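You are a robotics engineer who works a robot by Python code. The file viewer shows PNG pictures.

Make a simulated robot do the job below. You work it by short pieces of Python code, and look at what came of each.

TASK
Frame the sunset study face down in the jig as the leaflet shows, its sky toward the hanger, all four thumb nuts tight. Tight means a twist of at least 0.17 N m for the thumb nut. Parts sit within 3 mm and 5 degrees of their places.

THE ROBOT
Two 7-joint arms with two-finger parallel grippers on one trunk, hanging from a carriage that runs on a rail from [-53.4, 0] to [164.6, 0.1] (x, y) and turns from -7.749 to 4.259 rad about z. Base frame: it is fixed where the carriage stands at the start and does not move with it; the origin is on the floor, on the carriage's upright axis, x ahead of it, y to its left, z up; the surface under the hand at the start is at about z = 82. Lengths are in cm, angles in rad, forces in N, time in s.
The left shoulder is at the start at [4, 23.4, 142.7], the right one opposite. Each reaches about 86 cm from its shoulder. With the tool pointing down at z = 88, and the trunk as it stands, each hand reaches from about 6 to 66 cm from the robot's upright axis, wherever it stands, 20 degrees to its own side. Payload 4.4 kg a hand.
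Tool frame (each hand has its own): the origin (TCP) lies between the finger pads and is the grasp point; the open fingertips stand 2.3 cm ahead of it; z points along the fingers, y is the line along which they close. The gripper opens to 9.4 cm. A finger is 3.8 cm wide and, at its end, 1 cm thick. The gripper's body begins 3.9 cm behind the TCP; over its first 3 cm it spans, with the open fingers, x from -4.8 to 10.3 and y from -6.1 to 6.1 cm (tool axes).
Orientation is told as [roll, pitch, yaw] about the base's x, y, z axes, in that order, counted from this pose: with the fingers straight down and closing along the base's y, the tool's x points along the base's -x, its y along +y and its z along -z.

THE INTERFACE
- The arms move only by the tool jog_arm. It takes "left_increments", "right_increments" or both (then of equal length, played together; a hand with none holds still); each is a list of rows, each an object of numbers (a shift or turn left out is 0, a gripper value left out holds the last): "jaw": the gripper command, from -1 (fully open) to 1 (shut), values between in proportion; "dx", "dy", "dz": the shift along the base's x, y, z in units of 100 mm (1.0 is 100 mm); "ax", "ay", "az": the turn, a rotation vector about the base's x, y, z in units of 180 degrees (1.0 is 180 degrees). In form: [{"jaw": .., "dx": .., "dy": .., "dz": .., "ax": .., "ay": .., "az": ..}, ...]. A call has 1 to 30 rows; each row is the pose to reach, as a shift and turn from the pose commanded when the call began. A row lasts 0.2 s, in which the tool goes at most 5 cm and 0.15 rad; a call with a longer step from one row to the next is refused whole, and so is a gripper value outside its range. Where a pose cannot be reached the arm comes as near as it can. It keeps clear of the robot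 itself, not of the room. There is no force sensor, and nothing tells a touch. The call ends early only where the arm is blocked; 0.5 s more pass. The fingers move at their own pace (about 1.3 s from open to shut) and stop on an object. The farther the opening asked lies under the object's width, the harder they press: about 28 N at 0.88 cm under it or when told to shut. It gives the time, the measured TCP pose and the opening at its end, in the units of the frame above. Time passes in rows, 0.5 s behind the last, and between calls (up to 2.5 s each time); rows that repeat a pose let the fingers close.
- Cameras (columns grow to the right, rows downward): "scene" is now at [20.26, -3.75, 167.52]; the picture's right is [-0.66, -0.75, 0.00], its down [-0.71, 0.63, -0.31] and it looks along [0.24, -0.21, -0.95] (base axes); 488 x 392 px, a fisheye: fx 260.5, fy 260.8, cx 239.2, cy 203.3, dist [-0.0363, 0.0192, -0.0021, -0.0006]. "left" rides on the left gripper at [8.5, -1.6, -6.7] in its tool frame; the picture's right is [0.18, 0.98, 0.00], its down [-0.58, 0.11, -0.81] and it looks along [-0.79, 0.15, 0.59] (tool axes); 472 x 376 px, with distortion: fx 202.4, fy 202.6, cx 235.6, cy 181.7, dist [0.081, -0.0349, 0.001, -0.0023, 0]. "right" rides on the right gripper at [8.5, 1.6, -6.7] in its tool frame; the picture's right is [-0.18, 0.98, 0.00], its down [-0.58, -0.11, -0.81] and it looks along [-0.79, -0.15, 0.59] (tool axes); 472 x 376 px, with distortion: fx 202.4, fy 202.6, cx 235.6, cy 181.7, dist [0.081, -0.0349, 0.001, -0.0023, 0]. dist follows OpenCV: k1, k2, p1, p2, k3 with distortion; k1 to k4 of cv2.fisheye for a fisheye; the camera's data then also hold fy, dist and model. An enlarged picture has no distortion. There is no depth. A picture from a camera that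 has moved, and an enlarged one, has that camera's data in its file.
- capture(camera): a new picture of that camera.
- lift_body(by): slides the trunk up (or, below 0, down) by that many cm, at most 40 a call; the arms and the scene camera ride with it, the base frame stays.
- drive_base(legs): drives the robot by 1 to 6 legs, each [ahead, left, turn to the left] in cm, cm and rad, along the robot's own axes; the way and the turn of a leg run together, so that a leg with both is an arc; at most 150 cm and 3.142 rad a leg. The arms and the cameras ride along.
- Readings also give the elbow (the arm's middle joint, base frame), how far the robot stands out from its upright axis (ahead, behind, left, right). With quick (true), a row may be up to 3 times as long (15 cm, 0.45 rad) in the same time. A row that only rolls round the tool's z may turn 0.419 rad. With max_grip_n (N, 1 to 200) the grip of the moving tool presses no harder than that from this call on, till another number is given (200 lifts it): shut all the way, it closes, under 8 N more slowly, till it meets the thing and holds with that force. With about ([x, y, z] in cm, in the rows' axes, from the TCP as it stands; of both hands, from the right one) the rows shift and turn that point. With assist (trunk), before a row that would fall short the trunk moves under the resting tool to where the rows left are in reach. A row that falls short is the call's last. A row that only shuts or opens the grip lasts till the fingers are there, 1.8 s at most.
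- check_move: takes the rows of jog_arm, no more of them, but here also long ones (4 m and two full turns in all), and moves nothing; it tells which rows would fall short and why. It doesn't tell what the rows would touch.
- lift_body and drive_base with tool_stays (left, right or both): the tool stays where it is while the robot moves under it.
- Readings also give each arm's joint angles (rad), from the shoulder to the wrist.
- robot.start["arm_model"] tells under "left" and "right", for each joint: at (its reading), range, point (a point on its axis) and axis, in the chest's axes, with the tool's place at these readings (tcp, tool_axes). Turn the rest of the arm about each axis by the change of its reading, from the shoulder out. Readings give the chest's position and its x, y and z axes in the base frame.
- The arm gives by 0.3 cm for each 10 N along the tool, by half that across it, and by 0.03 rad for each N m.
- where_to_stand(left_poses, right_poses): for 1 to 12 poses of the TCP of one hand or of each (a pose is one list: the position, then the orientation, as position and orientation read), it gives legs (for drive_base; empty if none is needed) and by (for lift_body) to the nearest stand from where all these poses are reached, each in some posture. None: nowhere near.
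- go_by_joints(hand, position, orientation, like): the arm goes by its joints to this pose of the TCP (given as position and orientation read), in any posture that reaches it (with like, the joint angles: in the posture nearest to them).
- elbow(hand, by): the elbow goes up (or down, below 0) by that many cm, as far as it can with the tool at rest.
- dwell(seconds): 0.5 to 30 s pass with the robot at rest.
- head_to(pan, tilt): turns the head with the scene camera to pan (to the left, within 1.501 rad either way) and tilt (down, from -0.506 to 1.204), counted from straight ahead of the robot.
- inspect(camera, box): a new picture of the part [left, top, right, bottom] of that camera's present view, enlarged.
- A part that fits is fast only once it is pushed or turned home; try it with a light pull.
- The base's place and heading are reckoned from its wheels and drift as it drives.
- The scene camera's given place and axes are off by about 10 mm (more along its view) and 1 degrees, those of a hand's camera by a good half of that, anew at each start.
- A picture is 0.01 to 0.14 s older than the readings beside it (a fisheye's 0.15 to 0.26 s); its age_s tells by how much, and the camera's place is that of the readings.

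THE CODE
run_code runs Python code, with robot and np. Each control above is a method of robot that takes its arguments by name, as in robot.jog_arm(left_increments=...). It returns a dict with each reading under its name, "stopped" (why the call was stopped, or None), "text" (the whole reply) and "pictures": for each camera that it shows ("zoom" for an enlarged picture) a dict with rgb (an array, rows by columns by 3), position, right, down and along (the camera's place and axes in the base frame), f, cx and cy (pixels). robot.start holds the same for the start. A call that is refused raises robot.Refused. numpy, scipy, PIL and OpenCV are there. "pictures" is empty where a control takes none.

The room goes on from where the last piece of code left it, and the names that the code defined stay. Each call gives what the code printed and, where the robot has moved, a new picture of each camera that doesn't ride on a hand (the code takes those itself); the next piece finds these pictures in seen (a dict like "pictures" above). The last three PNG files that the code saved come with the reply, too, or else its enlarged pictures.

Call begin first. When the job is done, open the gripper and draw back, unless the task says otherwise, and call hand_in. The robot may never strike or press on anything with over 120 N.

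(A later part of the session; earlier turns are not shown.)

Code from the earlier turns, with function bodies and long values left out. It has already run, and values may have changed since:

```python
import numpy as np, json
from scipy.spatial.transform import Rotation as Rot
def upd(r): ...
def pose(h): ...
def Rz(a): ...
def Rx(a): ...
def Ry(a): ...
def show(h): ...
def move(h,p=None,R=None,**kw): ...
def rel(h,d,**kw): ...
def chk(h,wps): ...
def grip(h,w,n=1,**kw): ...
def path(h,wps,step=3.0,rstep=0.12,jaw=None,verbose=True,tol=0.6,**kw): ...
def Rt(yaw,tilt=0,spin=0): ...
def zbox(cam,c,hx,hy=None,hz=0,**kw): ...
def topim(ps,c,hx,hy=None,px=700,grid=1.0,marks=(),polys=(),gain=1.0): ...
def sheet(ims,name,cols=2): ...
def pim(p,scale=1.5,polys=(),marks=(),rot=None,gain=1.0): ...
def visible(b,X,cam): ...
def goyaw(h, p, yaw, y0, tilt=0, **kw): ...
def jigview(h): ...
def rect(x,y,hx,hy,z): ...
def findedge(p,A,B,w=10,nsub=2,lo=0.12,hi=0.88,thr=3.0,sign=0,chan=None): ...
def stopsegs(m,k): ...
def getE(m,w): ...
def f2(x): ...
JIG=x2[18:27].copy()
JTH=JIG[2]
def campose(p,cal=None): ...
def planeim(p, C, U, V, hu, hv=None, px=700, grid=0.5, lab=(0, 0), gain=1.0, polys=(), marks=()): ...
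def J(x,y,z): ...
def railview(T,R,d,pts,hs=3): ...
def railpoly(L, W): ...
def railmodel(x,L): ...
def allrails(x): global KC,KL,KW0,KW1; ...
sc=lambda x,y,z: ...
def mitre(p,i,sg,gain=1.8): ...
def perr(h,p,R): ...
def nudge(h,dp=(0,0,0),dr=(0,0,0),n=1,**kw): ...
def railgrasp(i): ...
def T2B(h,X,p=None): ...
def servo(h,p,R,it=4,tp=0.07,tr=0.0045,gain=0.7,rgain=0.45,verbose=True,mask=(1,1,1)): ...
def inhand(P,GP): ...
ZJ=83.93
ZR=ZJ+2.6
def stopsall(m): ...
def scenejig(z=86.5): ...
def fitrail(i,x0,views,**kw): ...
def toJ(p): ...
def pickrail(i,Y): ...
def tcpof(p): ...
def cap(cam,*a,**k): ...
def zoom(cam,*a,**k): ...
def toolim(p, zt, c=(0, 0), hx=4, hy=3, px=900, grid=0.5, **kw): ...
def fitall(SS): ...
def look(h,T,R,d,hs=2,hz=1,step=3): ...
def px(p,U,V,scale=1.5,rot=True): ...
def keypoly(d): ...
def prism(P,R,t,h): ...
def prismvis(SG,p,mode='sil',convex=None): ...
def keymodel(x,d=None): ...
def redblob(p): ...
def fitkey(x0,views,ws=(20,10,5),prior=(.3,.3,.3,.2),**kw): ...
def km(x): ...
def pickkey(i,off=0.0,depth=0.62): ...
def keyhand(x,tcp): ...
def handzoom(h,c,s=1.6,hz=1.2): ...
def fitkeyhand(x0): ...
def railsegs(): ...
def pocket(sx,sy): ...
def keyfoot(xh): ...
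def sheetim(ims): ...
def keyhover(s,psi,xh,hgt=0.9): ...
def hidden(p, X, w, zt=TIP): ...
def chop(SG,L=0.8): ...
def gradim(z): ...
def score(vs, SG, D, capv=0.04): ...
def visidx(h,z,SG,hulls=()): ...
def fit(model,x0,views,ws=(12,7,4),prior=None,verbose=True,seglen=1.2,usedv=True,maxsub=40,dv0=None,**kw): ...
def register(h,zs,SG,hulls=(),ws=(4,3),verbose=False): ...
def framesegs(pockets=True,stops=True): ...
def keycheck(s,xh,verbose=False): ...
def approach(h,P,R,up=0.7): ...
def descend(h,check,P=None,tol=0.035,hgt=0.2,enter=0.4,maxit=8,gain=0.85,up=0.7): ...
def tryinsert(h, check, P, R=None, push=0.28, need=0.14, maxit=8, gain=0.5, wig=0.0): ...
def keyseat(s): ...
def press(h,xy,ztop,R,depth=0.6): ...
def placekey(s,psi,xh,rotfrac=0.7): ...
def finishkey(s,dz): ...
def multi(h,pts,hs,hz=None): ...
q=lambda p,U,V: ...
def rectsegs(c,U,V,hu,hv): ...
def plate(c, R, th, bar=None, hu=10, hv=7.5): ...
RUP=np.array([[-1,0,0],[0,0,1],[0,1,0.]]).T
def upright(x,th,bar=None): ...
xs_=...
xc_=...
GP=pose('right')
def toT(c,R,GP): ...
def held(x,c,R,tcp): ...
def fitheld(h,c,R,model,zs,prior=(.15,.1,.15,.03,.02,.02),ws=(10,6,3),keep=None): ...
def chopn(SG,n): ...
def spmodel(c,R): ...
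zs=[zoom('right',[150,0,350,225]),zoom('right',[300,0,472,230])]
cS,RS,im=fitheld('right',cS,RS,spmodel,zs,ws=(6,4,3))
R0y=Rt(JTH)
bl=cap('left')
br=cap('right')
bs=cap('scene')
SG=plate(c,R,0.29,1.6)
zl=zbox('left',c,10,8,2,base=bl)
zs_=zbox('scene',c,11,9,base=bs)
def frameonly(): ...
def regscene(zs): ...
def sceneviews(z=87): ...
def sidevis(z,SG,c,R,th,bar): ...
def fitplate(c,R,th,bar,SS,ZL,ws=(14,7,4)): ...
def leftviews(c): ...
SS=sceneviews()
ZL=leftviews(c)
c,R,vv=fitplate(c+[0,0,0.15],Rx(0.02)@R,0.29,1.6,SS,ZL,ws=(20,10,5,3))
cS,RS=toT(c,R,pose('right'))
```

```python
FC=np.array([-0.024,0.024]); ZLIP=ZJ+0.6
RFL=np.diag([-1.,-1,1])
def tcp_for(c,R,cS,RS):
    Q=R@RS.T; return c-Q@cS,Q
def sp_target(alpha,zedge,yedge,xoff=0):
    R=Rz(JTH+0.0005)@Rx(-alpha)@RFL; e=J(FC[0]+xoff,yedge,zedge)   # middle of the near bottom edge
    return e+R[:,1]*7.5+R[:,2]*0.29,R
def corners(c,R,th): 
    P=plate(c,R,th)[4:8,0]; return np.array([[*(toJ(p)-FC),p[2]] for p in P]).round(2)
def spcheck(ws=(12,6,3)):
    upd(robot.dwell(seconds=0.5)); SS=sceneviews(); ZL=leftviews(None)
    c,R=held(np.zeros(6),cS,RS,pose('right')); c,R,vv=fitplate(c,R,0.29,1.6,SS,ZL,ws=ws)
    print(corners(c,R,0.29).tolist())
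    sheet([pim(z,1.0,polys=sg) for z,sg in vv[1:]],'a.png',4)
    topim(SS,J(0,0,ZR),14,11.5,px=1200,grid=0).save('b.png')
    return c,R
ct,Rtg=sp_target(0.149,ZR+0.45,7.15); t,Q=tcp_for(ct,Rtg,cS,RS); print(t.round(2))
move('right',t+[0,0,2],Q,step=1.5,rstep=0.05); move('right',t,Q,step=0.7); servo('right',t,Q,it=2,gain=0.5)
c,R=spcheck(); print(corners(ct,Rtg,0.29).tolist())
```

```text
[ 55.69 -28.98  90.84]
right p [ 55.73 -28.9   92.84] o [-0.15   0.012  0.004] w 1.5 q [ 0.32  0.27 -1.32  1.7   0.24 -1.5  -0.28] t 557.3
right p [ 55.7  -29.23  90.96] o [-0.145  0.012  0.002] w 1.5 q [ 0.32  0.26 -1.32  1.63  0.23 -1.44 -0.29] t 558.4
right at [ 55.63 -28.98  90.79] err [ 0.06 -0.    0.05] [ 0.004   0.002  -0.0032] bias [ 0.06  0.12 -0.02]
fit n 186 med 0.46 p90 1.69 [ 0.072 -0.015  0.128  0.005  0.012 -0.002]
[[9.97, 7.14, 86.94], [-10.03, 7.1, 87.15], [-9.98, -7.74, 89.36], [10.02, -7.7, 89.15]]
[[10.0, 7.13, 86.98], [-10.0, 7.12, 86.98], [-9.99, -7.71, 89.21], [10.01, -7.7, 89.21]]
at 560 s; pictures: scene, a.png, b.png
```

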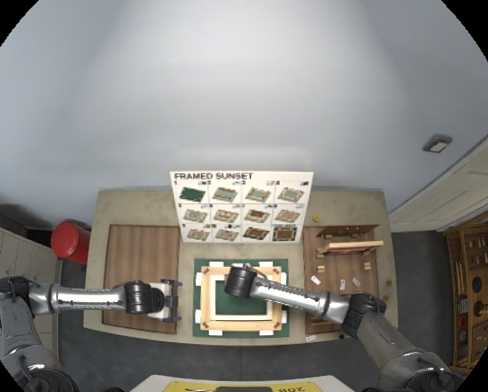

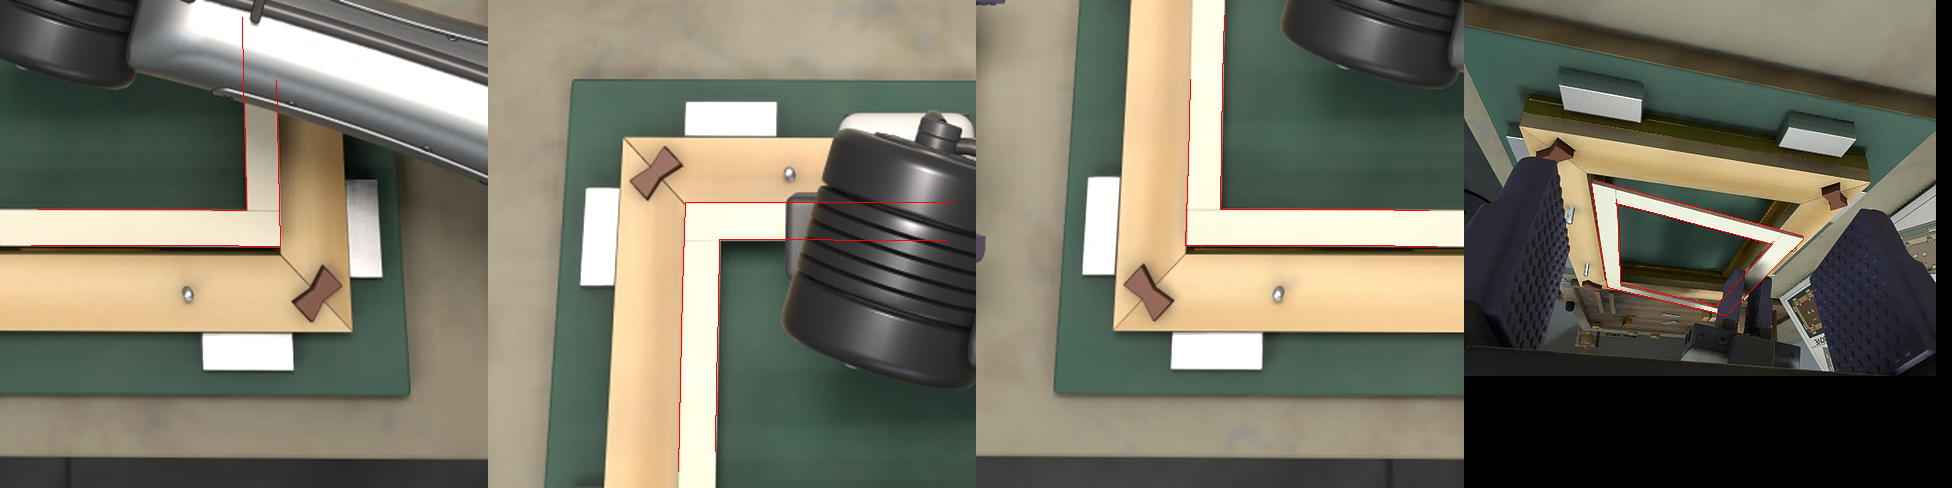

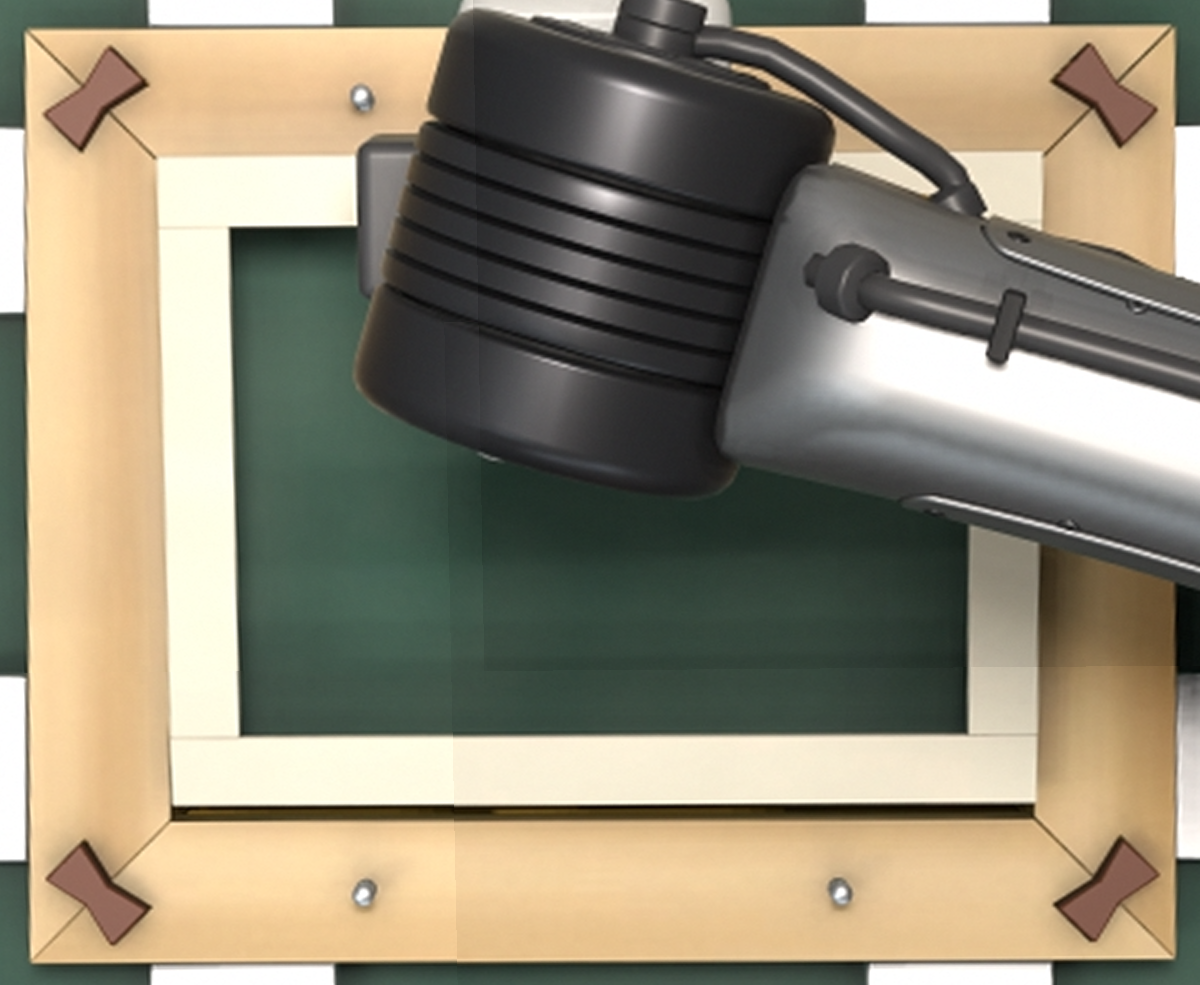

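```python
nudge('right',[0.02,0,-0.2],dr=[0,-0.009,0],n=1)
nudge('right',[0,0,-0.9],n=4)
c,R=spcheck()
```

```text
fit n 181 med 0.43 p90 1.39 [ 0.096  0.076  0.009 -0.008  0.016 -0.004]
[[10.13, 7.22, 85.72], [-9.87, 7.18, 85.77], [-9.83, -7.63, 88.16], [10.17, -7.58, 88.11]]
at 562 s; pictures: scene, a.png, b.png
```

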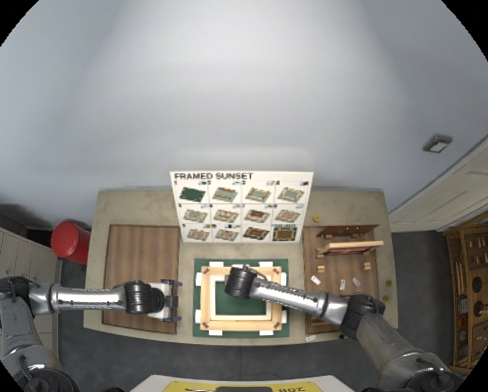

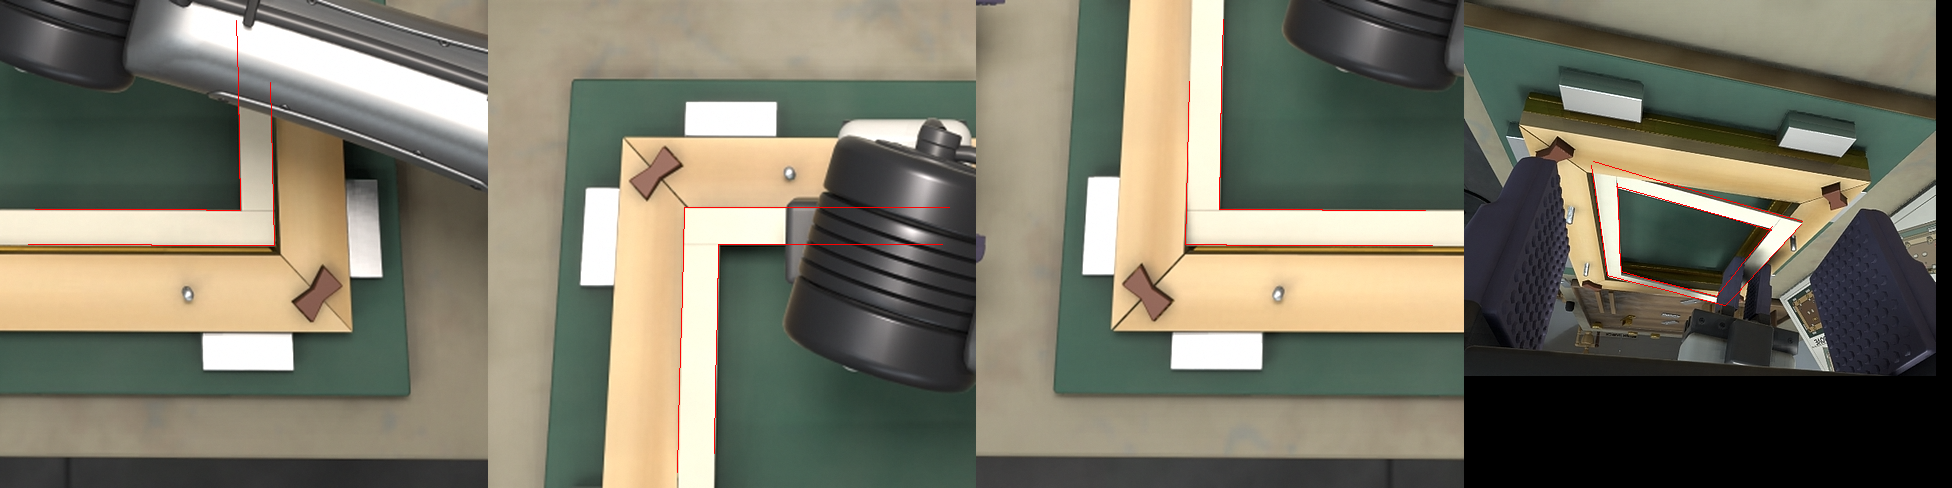

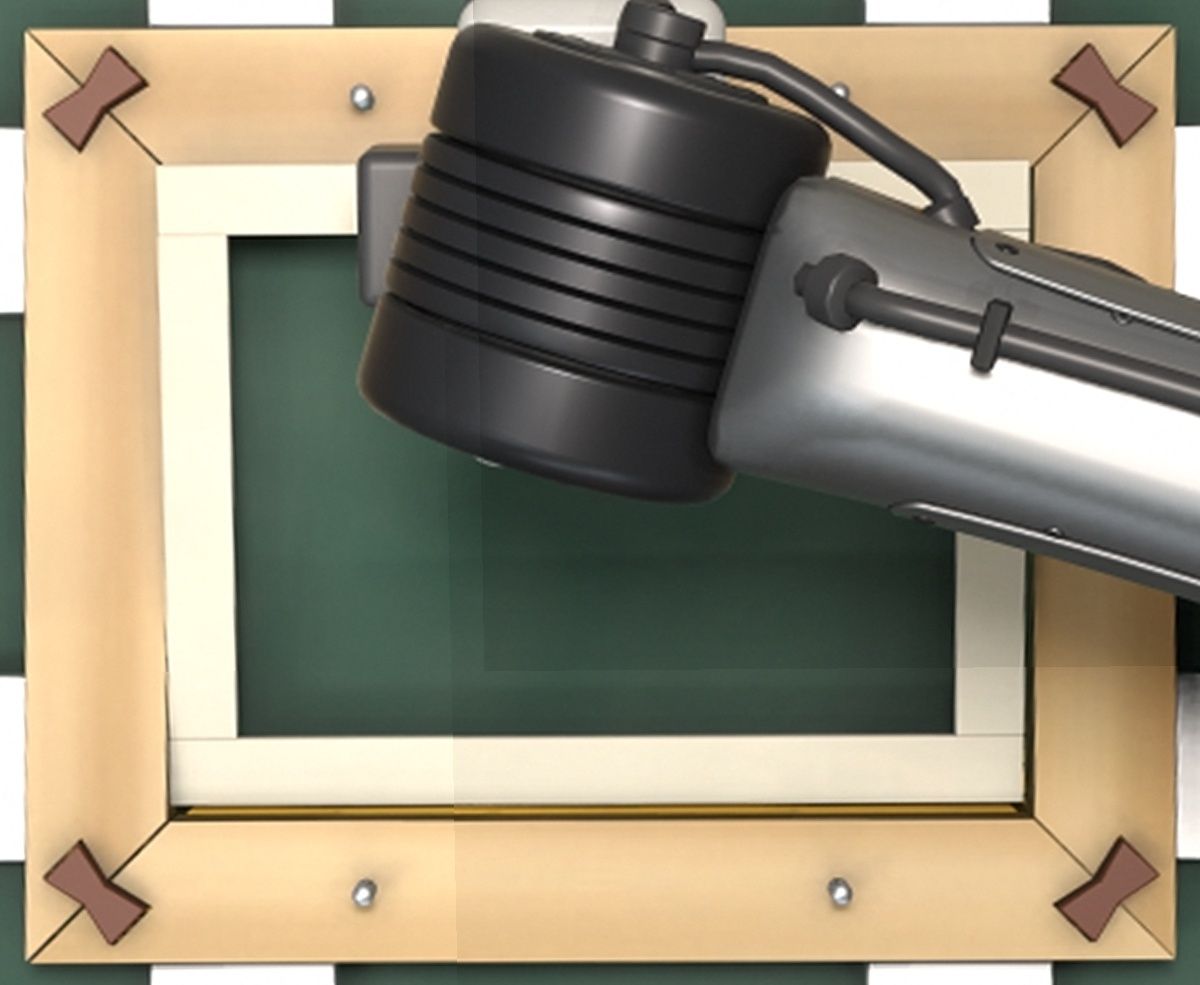

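```python
nudge('right',[-0.09,0.1,-0.3],dr=[0.004,0,0.002],n=2)
nudge('right',[0,0.2,-0.85],n=4)
c,R=spcheck()
```

```text
fit n 160 med 1.08 p90 1.81 [ 0.065 -0.045  0.124  0.068 -0.034  0.003]
[[9.96, 7.63, 85.85], [-10.02, 7.49, 84.88], [-9.96, -7.47, 86.06], [10.01, -7.32, 87.03]]
at 564 s; pictures: scene, a.png, b.png
```

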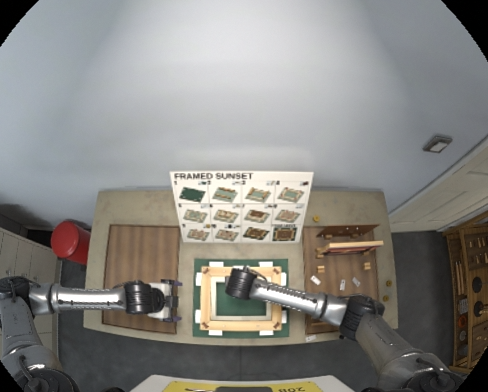

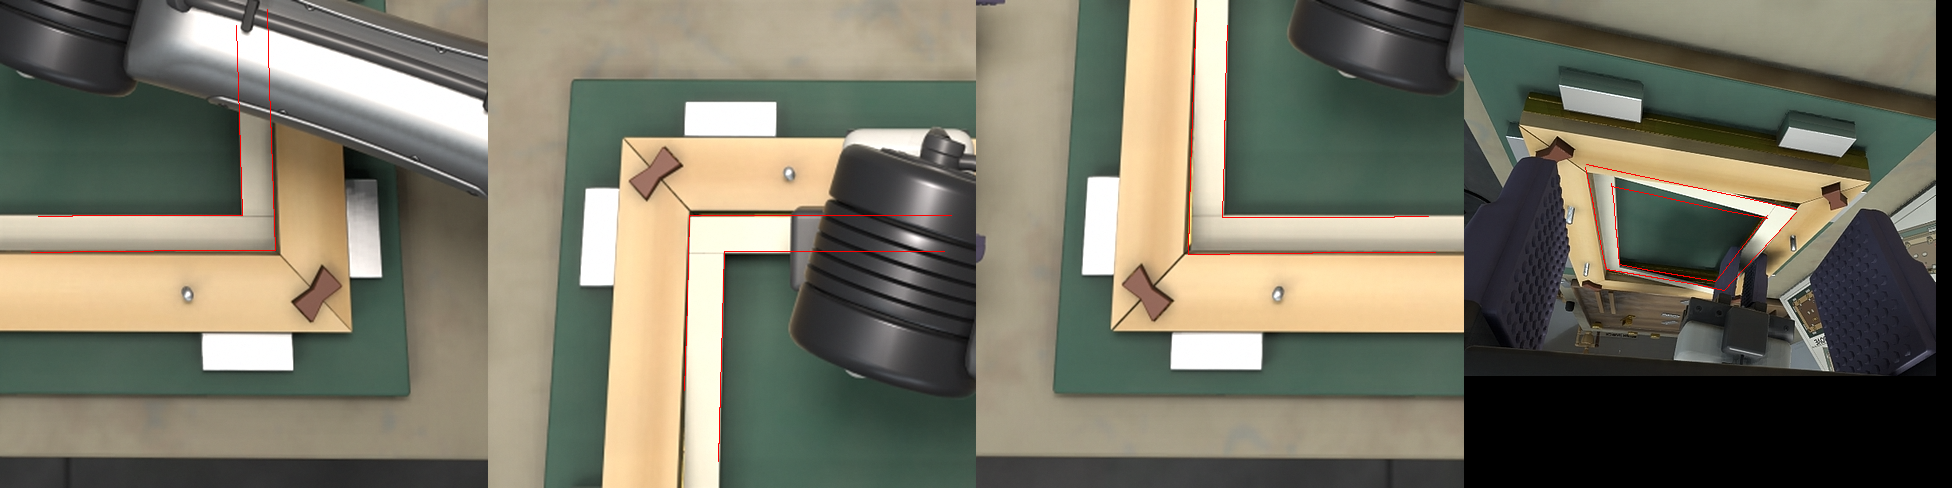

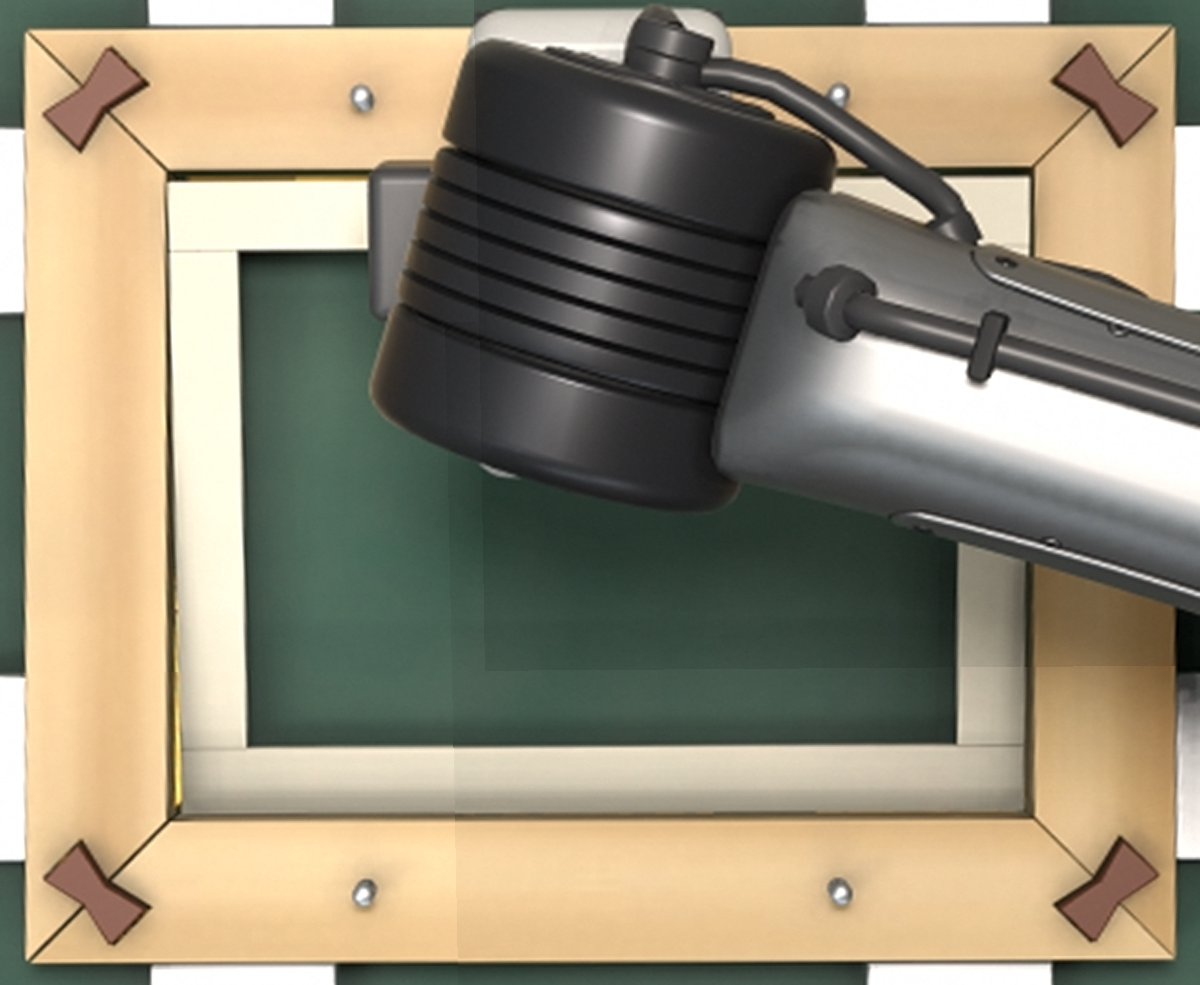

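```python
nudge('right',[0,0,-0.1]); show('right')
grip('right',2.5,n=3)
rel('right',[0,0,6],step=1.5)
path('right',[([40,-26,104],Rt(0)),([22,-28,106],Rt(0))])
SS=sceneviews(); ZL=leftviews(None)
topim(SS,J(0,0,ZLIP+0.3),14,11.5,px=1200,grid=0,polys=[rect(*J(*FC,0)[:2],8.4,5.9,0)]).save('a.png')
ct,Rtg=sp_target(0,ZLIP,7.52)
pim(ZL[0],2.5,polys=plate(ct,Rtg,0.29,1.6)[8:12],rot=True).save('b.png')
```

```text
right p [ 55.61 -28.58  88.56] o [-0.139  0.     0.005] w 1.5 q [ 0.3   0.25 -1.32  1.57  0.22 -1.37 -0.29] t 564.6
right grip 2.46 None
right p [ 55.53 -28.51  94.25] o [-0.142  0.     0.003] w 2.51 q [ 0.32  0.28 -1.3   1.76  0.24 -1.53 -0.28] t 567.0
right p [ 22.16 -28.08 105.97] o [-0.003 -0.001  0.004] w 2.51 q [ 0.24  1.22 -0.97  2.23  0.83 -1.28 -0.59] t 570.3
at 570 s; pictures: scene, a.png, b.png
```

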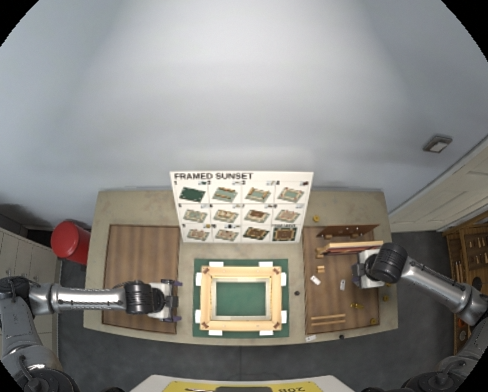

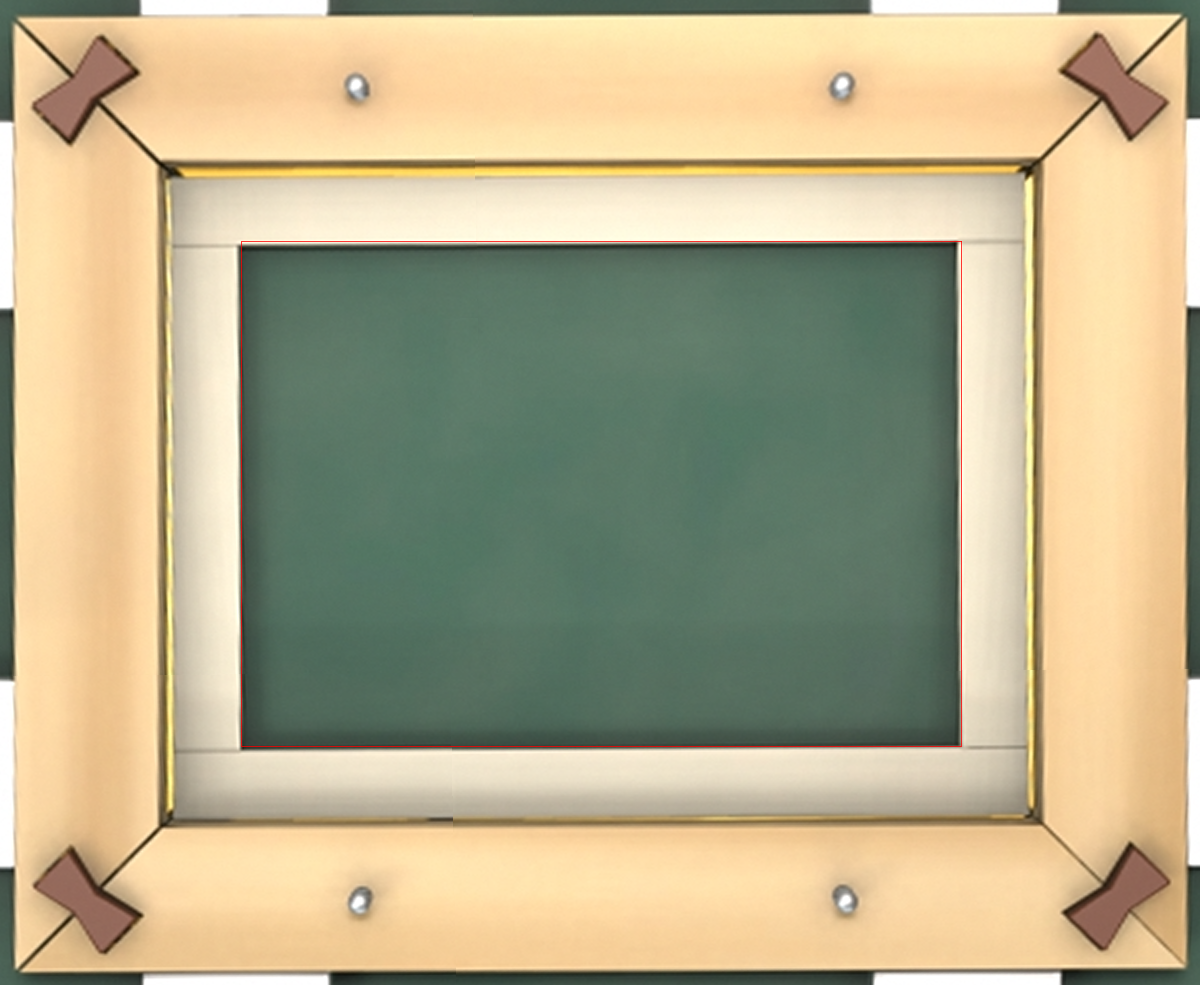

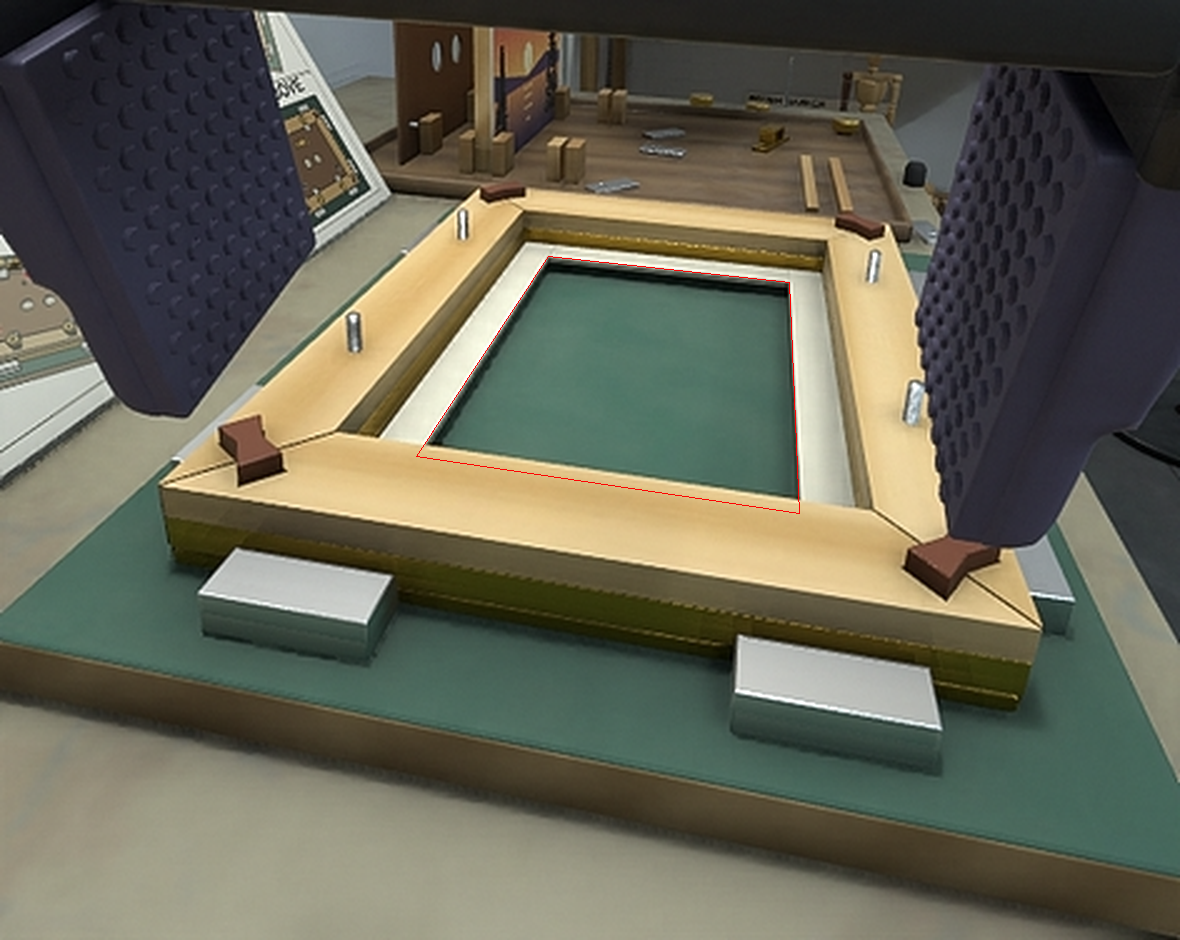

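```python
XR=fitall(SS)
g=np.array([18.08,-37.96,97.9]); Rg=Rt(0.002)
RH=Ry(-np.pi/2)@Rt(np.pi/2); print(RH.round(2))
HO=np.array([42,-24,99.])
path('left',[([86,-22,104],Rt(-np.pi))],verbose=False)
chk('right',[(g+[0,0,5],Rg),(g,Rg),(g+[0,0,6],Rg),([20,-24,105],Rg),([26,-22,106],Rt(np.pi/2)),([34,-23,106],Ry(-np.pi/4)@Rt(np.pi/2)),(HO+[-2,0,4],Ry(-np.pi*0.42)@Rt(np.pi/2)),(HO,RH)])
```

```text
1 [  0.001 -10.93 ] 0.0004
3 [-0.022 10.918] 0.0007
2 [-13.408  -0.02 ] -0.0016
0 [13.42   0.035] -0.0012
[[-0. -0.  1.]
 [-1.  0.  0.]
 [-0. -1. -0.]]
every row is in reach
at 572 s; pictures: scene
```

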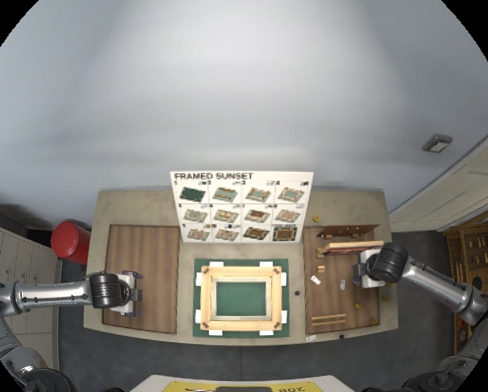

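```python
grip('right',3.2)
path('right',[(g+[0,0,7],Rg),(g+[0,0,2.8],Rg)],step=2); servo('right',g+[0,0,2.8],Rg,it=2,gain=0.5)
z=zoom('right',[130,0,380,200]); im1=pim(z,1.5,polys=upright(xc_,1.4))
rel('right',[0,0,-2.8],step=1); servo('right',g,Rg,it=2,gain=0.5)
z=zoom('right',[130,0,380,200]); im2=pim(z,1.5,polys=upright(xc_,1.4))
sheet([im1,im2],'a.png')
grip('right',1.9); grip('right',0.3,n=2); show('right')
GP=pose('right'); cC,RC=toT(np.array(xc_[:3]),Rz(xc_[3])@Rx(xc_[4])@RUP,GP); print(cC.round(2)); print(RC.round(3))
```

```text
right grip 3.19 None
right p [ 18.2  -37.8  100.89] o [-0.001 -0.003  0.003] w 3.19 q [ 0.37  1.06 -0.95  1.82  0.94 -1.24 -0.88] t 574.6
right at [ 17.97 -38.05 100.67] err [0.11 0.09 0.03] [ 0.003  0.003 -0.001] bias [-0.09  0.03 -0.01]
right p [ 18.05 -38.08  97.77] o [-0.001 -0.003  0.003] w 3.19 q [ 0.36  1.01 -0.97  1.74  0.92 -1.19 -0.92] t 576.6
right at [ 17.88 -37.92  97.9 ] err [ 0.2  -0.04  0.  ] [ 0.004  0.003 -0.002] bias [ 0.02 -0.02 -0.05]
right grip 1.87 None
right grip 1.14 None
right p [ 17.88 -37.91  97.91] o [-0.002 -0.005  0.004] w 1.14 q [ 0.35  1.02 -0.97  1.74  0.92 -1.19 -0.91] t 579.5
[-0.16  0.66  7.85]
[[ 1.    -0.005 -0.002]
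 [ 0.002 -0.003  1.   ]
 [-0.005 -1.    -0.003]]
at 580 s; pictures: scene, a.png
```

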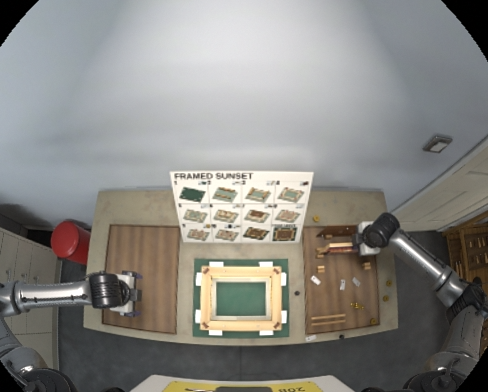

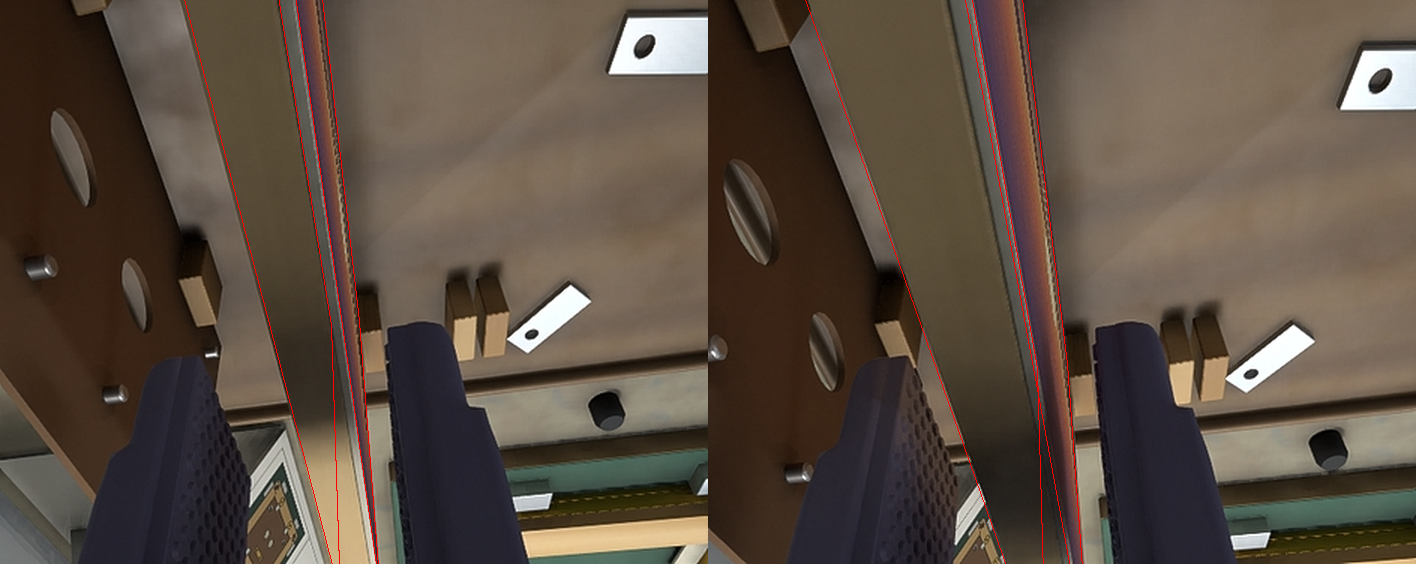

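```python
rel('right',[0,0,1],step=0.5,verbose=False); rel('right',[0,0,5.5],step=1.5)
path('right',[([20,-24,105],Rg),([26,-22,106],Rt(np.pi/2))],step=2,rstep=0.09)
path('right',[([34,-23,106],Ry(-np.pi/4)@Rt(np.pi/2)),(HO+[-2,0,4],Ry(-np.pi*0.42)@Rt(np.pi/2)),(HO,RH)],step=1.5,rstep=0.06)
upd(robot.dwell(seconds=0.5))
c,R=held(np.zeros(6),cC,RC,pose('right')); print(c.round(2),R.round(3))
# model with +N = back side
def flipN(c,R,th): return c-R[:,2]*th, R@np.diag([-1,1,-1.])
c,R=flipN(c,R,1.4); cCb,RCb=toT(c,R,pose('right'))
move('left',[70,-23,110],Rt(-np.pi,0.15)); upd(robot.dwell(seconds=0.5))
bl=cap('left'); zl=zbox('left',c,8.5,11,1,base=bl); bs=cap('scene'); zs_=zbox('scene',c,9,11.5,base=bs)
sheet([pim(zl,1.7,polys=plate(c,R,1.4),rot=True),pim(zs_,1.5,polys=plate(c,R,1.4)[:4])],'a.png')
```

```text
right p [ 18.04 -37.87 104.19] o [-0.004 -0.005  0.004] w 1.14 q [ 0.39  1.11 -0.93  1.91  0.99 -1.29 -0.86] t 581.6
right p [ 25.98 -21.88 105.87] o [-0.001  0.002  1.567] w 1.14 q [ 0.3   1.23 -1.22  2.39  0.66 -1.3  -1.92] t 587.3
right p [ 41.81 -23.87  98.97] o [-1.57   0.001  1.574] w 1.14 q [ 0.81  0.76 -2.21  1.61  0.57  0.92 -1.61] t 594.6
[ 49.64 -23.68  98.34] [[ 0.    -1.    -0.004]
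 [-1.    -0.     0.001]
 [-0.001  0.004 -1.   ]]
left p [ 69.61 -23.11 110.11] o [ 0.008 -0.149 -3.141] w 9.42 q [ 0.71  0.84 -1.57  2.46  0.7  -1.46  0.04] t 596.8
at 597 s; pictures: scene, a.png
```

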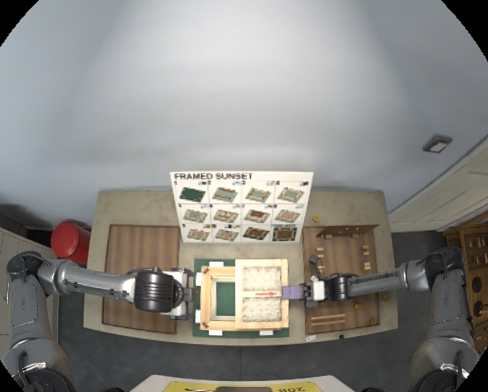

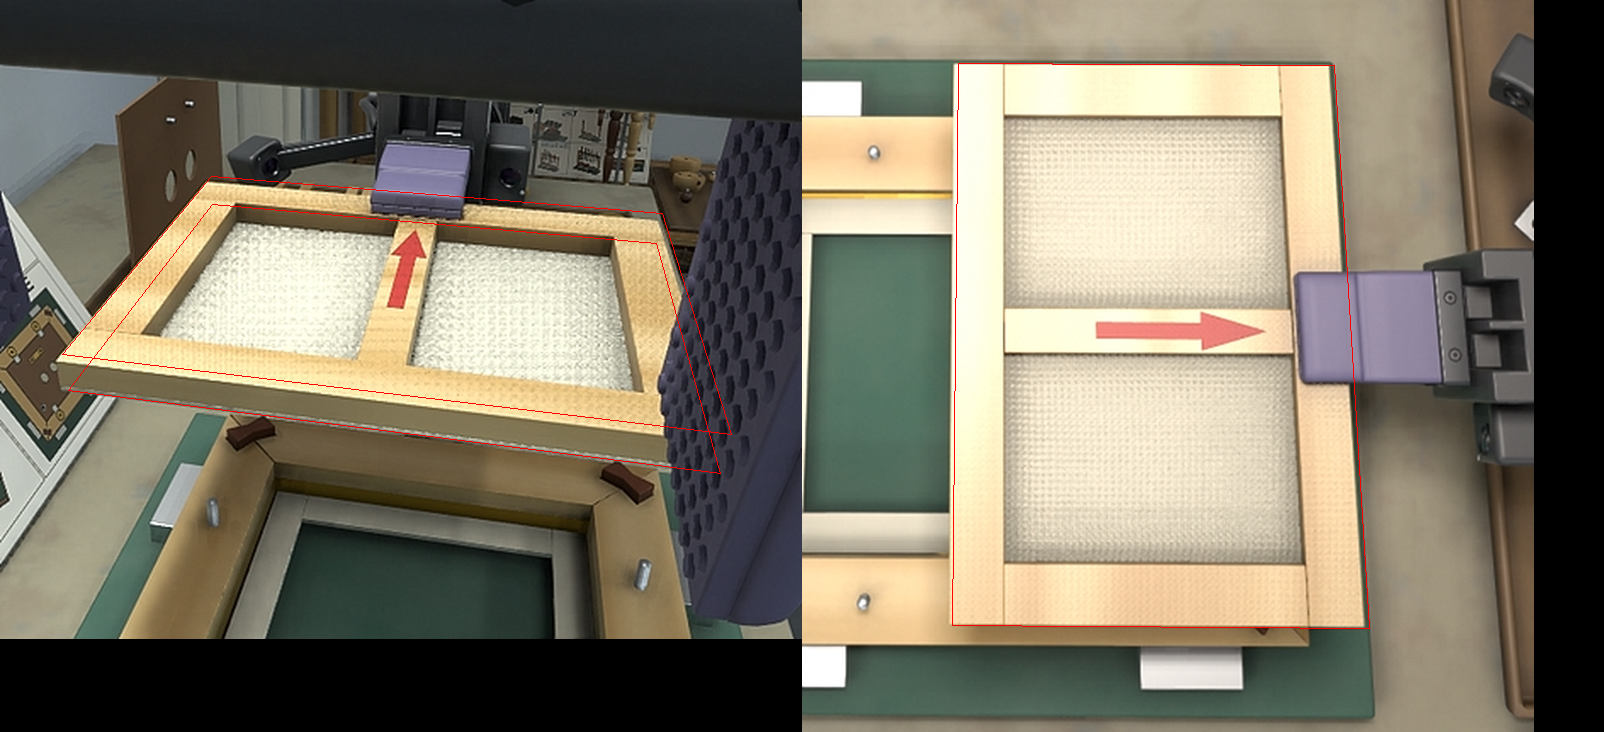

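```python
CB=[2.0,0.8]
def canvas(c,R,cb=None):
    bar,cw=CB if cb is None else cb; U,V,N=R.T; w=(10-bar-cw)/2
    return np.concatenate([rectsegs(c,U,V,10,7.5),rectsegs(c-1.4*N,U,V,10,7.5),rectsegs(c-U*(cw+w),U,V,w,7.5-bar),rectsegs(c+U*(cw+w),U,V,w,7.5-bar)])
SC=[zbox('scene',c+[0,dy,0],8.5,6.5,base=bs) for dy in (-5,5)]
m=lambda x:chopn(canvas(c+x[:3],Rot.from_rotvec(x[3:6]).as_matrix()@R,x[6:]),[4]*16)
x0=np.r_[0.1,0,-0.1,0,0.02,0,1.9,0.8]; SG=m(x0)
top=[k for k in range(64) if k//16!=1]
vs=[(z,[k for k in visidx('scene',z,SG) if k in top]) for z in SC]+[(zl,[k for k in visidx('left',zl,SG) if k in top or k//4==4])]
x=fit(m,x0,vs,ws=(12,6,3),prior=[.3,.3,.3,.04,.04,.03,.2,.1])
CB=list(x[6:]); c,R=c+x[:3],Rot.from_rotvec(x[3:6]).as_matrix()@R; print(c.round(2),R.round(3),[z['dv'].round(3) for z,_ in vs])
sheet([pim(z,1.3,polys=m(np.r_[np.zeros(6),CB])[i]) for z,i in vs],'a.png',3)
```

```text
fit n 211 med 0.21 p90 0.55 [ 0.18  -0.077 -0.204 -0.007 -0.003  0.003  1.977  0.778]
[ 49.82 -23.76  99.54] [[-0.003 -1.     0.001]
 [ 1.    -0.003  0.006]
 [-0.006  0.001  1.   ]] [array([ 0.003, -0.021,  0.011, -0.   ,  0.   ,  0.   ]), array([ 0.003, -0.021,  0.011, -0.   ,  0.   ,  0.   ]), array([-0.006,  0.024, -0.007, -0.   , -0.   , -0.   ])]
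at 597 s; pictures: a.png
```

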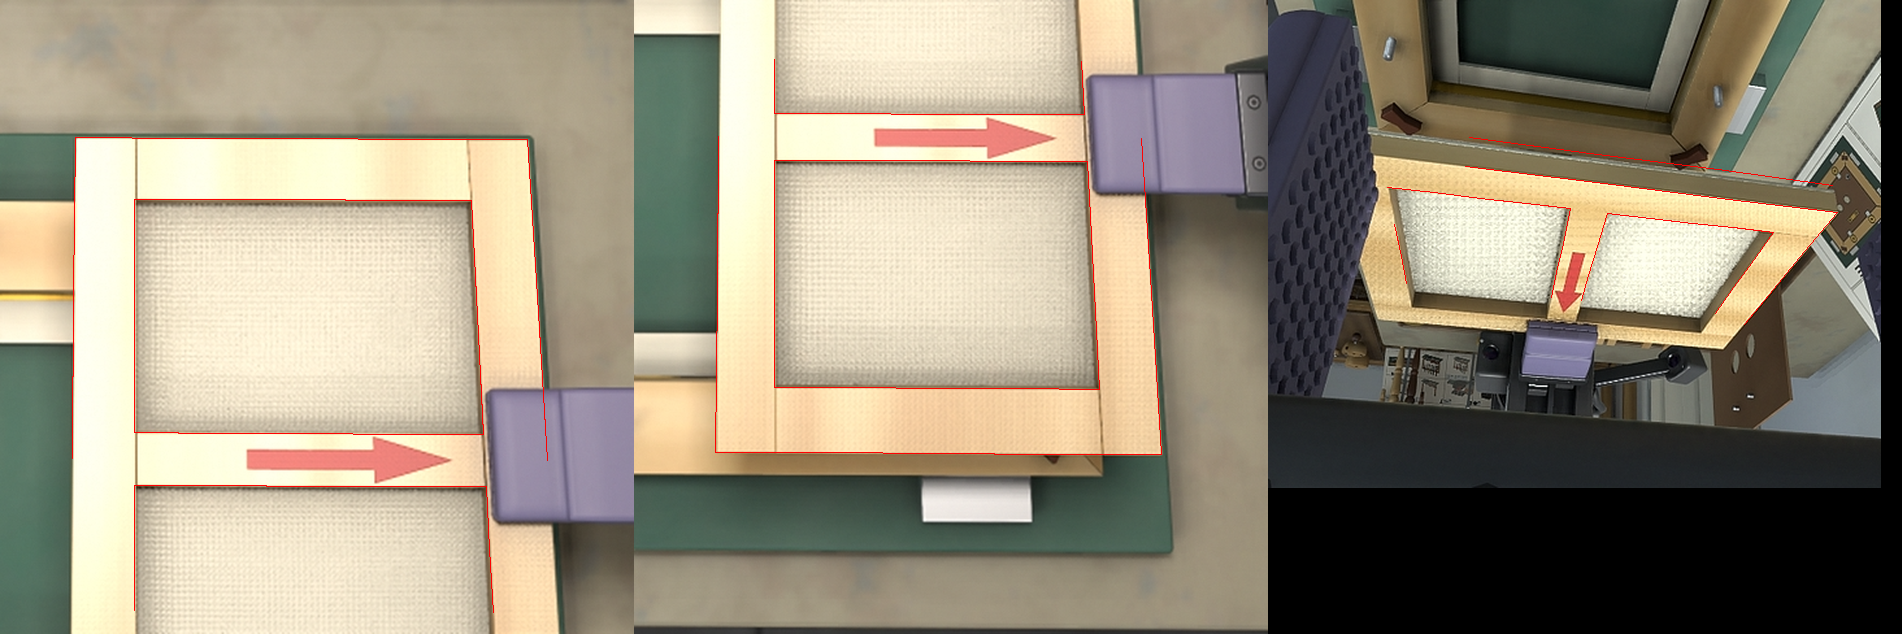

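```python
U,V,N=R.T; RgL=np.stack([-V,-U,-N],1); gL=c+N*1.3+(-V)*0.2
grip('left',3.4)
chk('left',[(gL+[3,0,7],RgL),(gL+[0,0,4],RgL),(gL,RgL)])
path('left',[(gL+[3,0,7],RgL),(gL+[0,0,3.5],RgL),(gL+[0,0,1.6],RgL)],step=2); servo('left',gL+[0,0,1.6],RgL,it=2,gain=0.5)
z=zoom('left',[110,0,390,223]); SG=chopn(canvas(c,R),[4]*16); im1=pim(z,1.5,polys=SG[[k for k in visidx('left',z,SG) if k in top]])
rel('left',[0,0,-1.6],step=0.6); servo('left',gL,RgL,it=2,gain=0.5)
z=zoom('left',[110,0,390,223]); im2=pim(z,1.5,polys=SG[[k for k in visidx('left',z,SG) if k in top]])
sheet([im1,im2],'a.png'); print(pose('right'))
```

```text
left grip 3.4 None
every row is in reach
left p [ 50.03 -23.95 102.52] o [ 0.011 -0.001 -3.138] w 3.4 q [ 0.68  0.18 -1.66  1.92  0.65 -1.65  0.17] t 601.5
left at [ 49.96 -23.7  102.53] err [ 0.07 -0.05 -0.09] [-0.0026 -0.0012  0.0023] bias [ 0.01  0.05 -0.16]
left p [ 49.81 -23.69 100.88] o [ 0.003 -0.002 -3.141] w 3.4 q [ 0.66  0.17 -1.66  1.87  0.64 -1.61  0.15] t 603.4
left at [ 49.98 -23.77 100.78] err [0.05 0.02 0.06] [-0.0046 -0.0032  0.0003] bias [ 0.13  0.1  -0.01]
(array([ 41.83, -23.89,  98.99]), array([[ 0.00420365, -0.00078791,  0.99999085],
       [-0.99998916, -0.00200333,  0.00420207],
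       [ 0.002     , -0.99999768, -0.00079633]]))
at 604 s; pictures: scene, a.png
```

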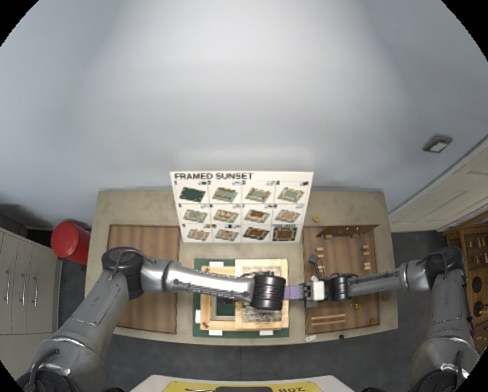

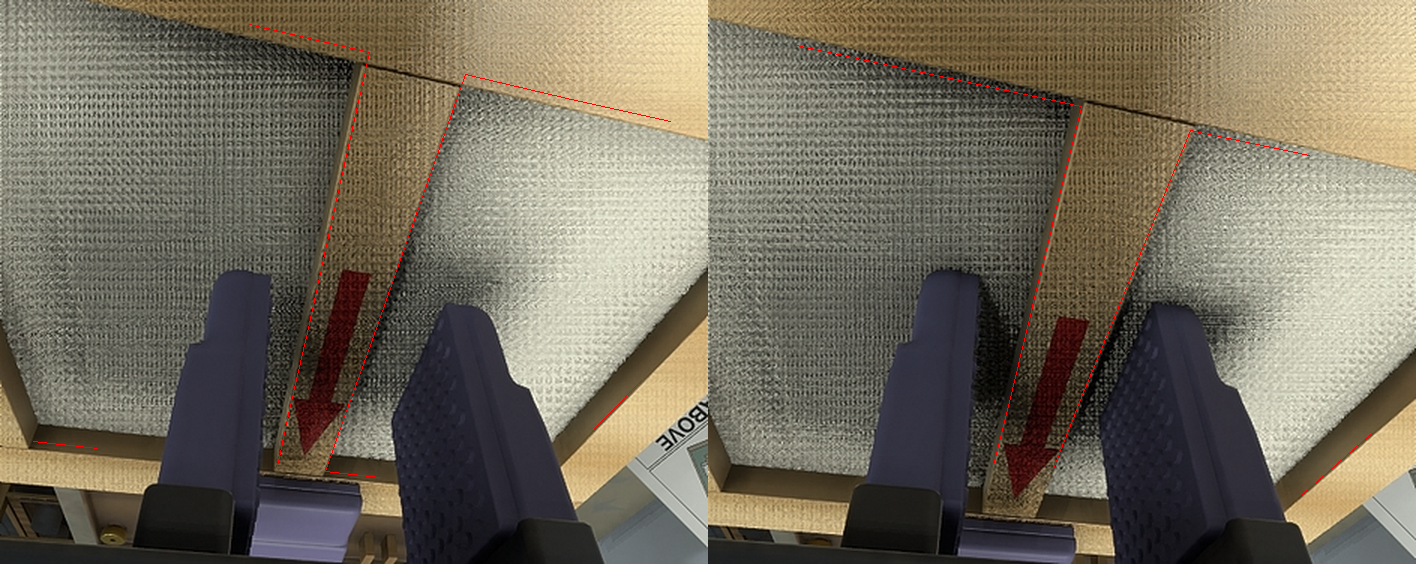

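```python
grip('left',2.0); grip('left',0.5,n=2); show('left')
cC,RC=toT(c,R,pose('left')); print(cC.round(2))
grip('right',3.6,n=2)
rel('right',[-5,0,0],step=1.2); 
path('right',[([32,-23,104],Ry(-np.pi*0.35)@Rt(np.pi/2)),([24,-22,106],Rt(np.pi/2)),([20,-22,106],Rt(0))])
cmodel=lambda c,R:chopn(canvas(c,R)[8:],[6]*8)
zs=[zoom('left',[110,0,390,223]),zoom('left',[0,0,240,240]),zoom('left',[260,0,472,240])]
cC,RC,im=fitheld('left',cC,RC,cmodel,zs,ws=(10,5,3)); im.resize((im.width*3//4,im.height*3//4)).save('a.png'); print(cC.round(2)); print(RC.round(3))
```

```text
left grip 2.0 None
left grip 1.43 None
left p [ 49.97 -23.85 100.91] o [ 0.01  -0.004 -3.139] w 1.43 q [ 0.66  0.18 -1.67  1.87  0.63 -1.61  0.15] t 606.1
[-0.14 -0.11  1.37]
right grip 3.61 None
right p [ 37.07 -24.12  98.99] o [-1.575 -0.002  1.577] w 3.61 q [ 0.8   0.84 -2.2   1.57  0.47  1.01 -1.53] t 608.8
right p [ 20.07 -22.15 105.86] o [-0.002 -0.006  0.001] w 3.61 q [-0.42  1.18 -0.35  2.33 -2.4   1.31  2.43] t 617.5
fit n 42 med 0.2 p90 0.7 [-0.04  -0.019 -0.127 -0.016  0.003 -0.008]
[-0.18 -0.12  1.25]
[[-0.008 -1.    -0.007]
 [-1.     0.008 -0.011]
 [ 0.011  0.007 -1.   ]]
at 617 s; pictures: scene, a.png
```

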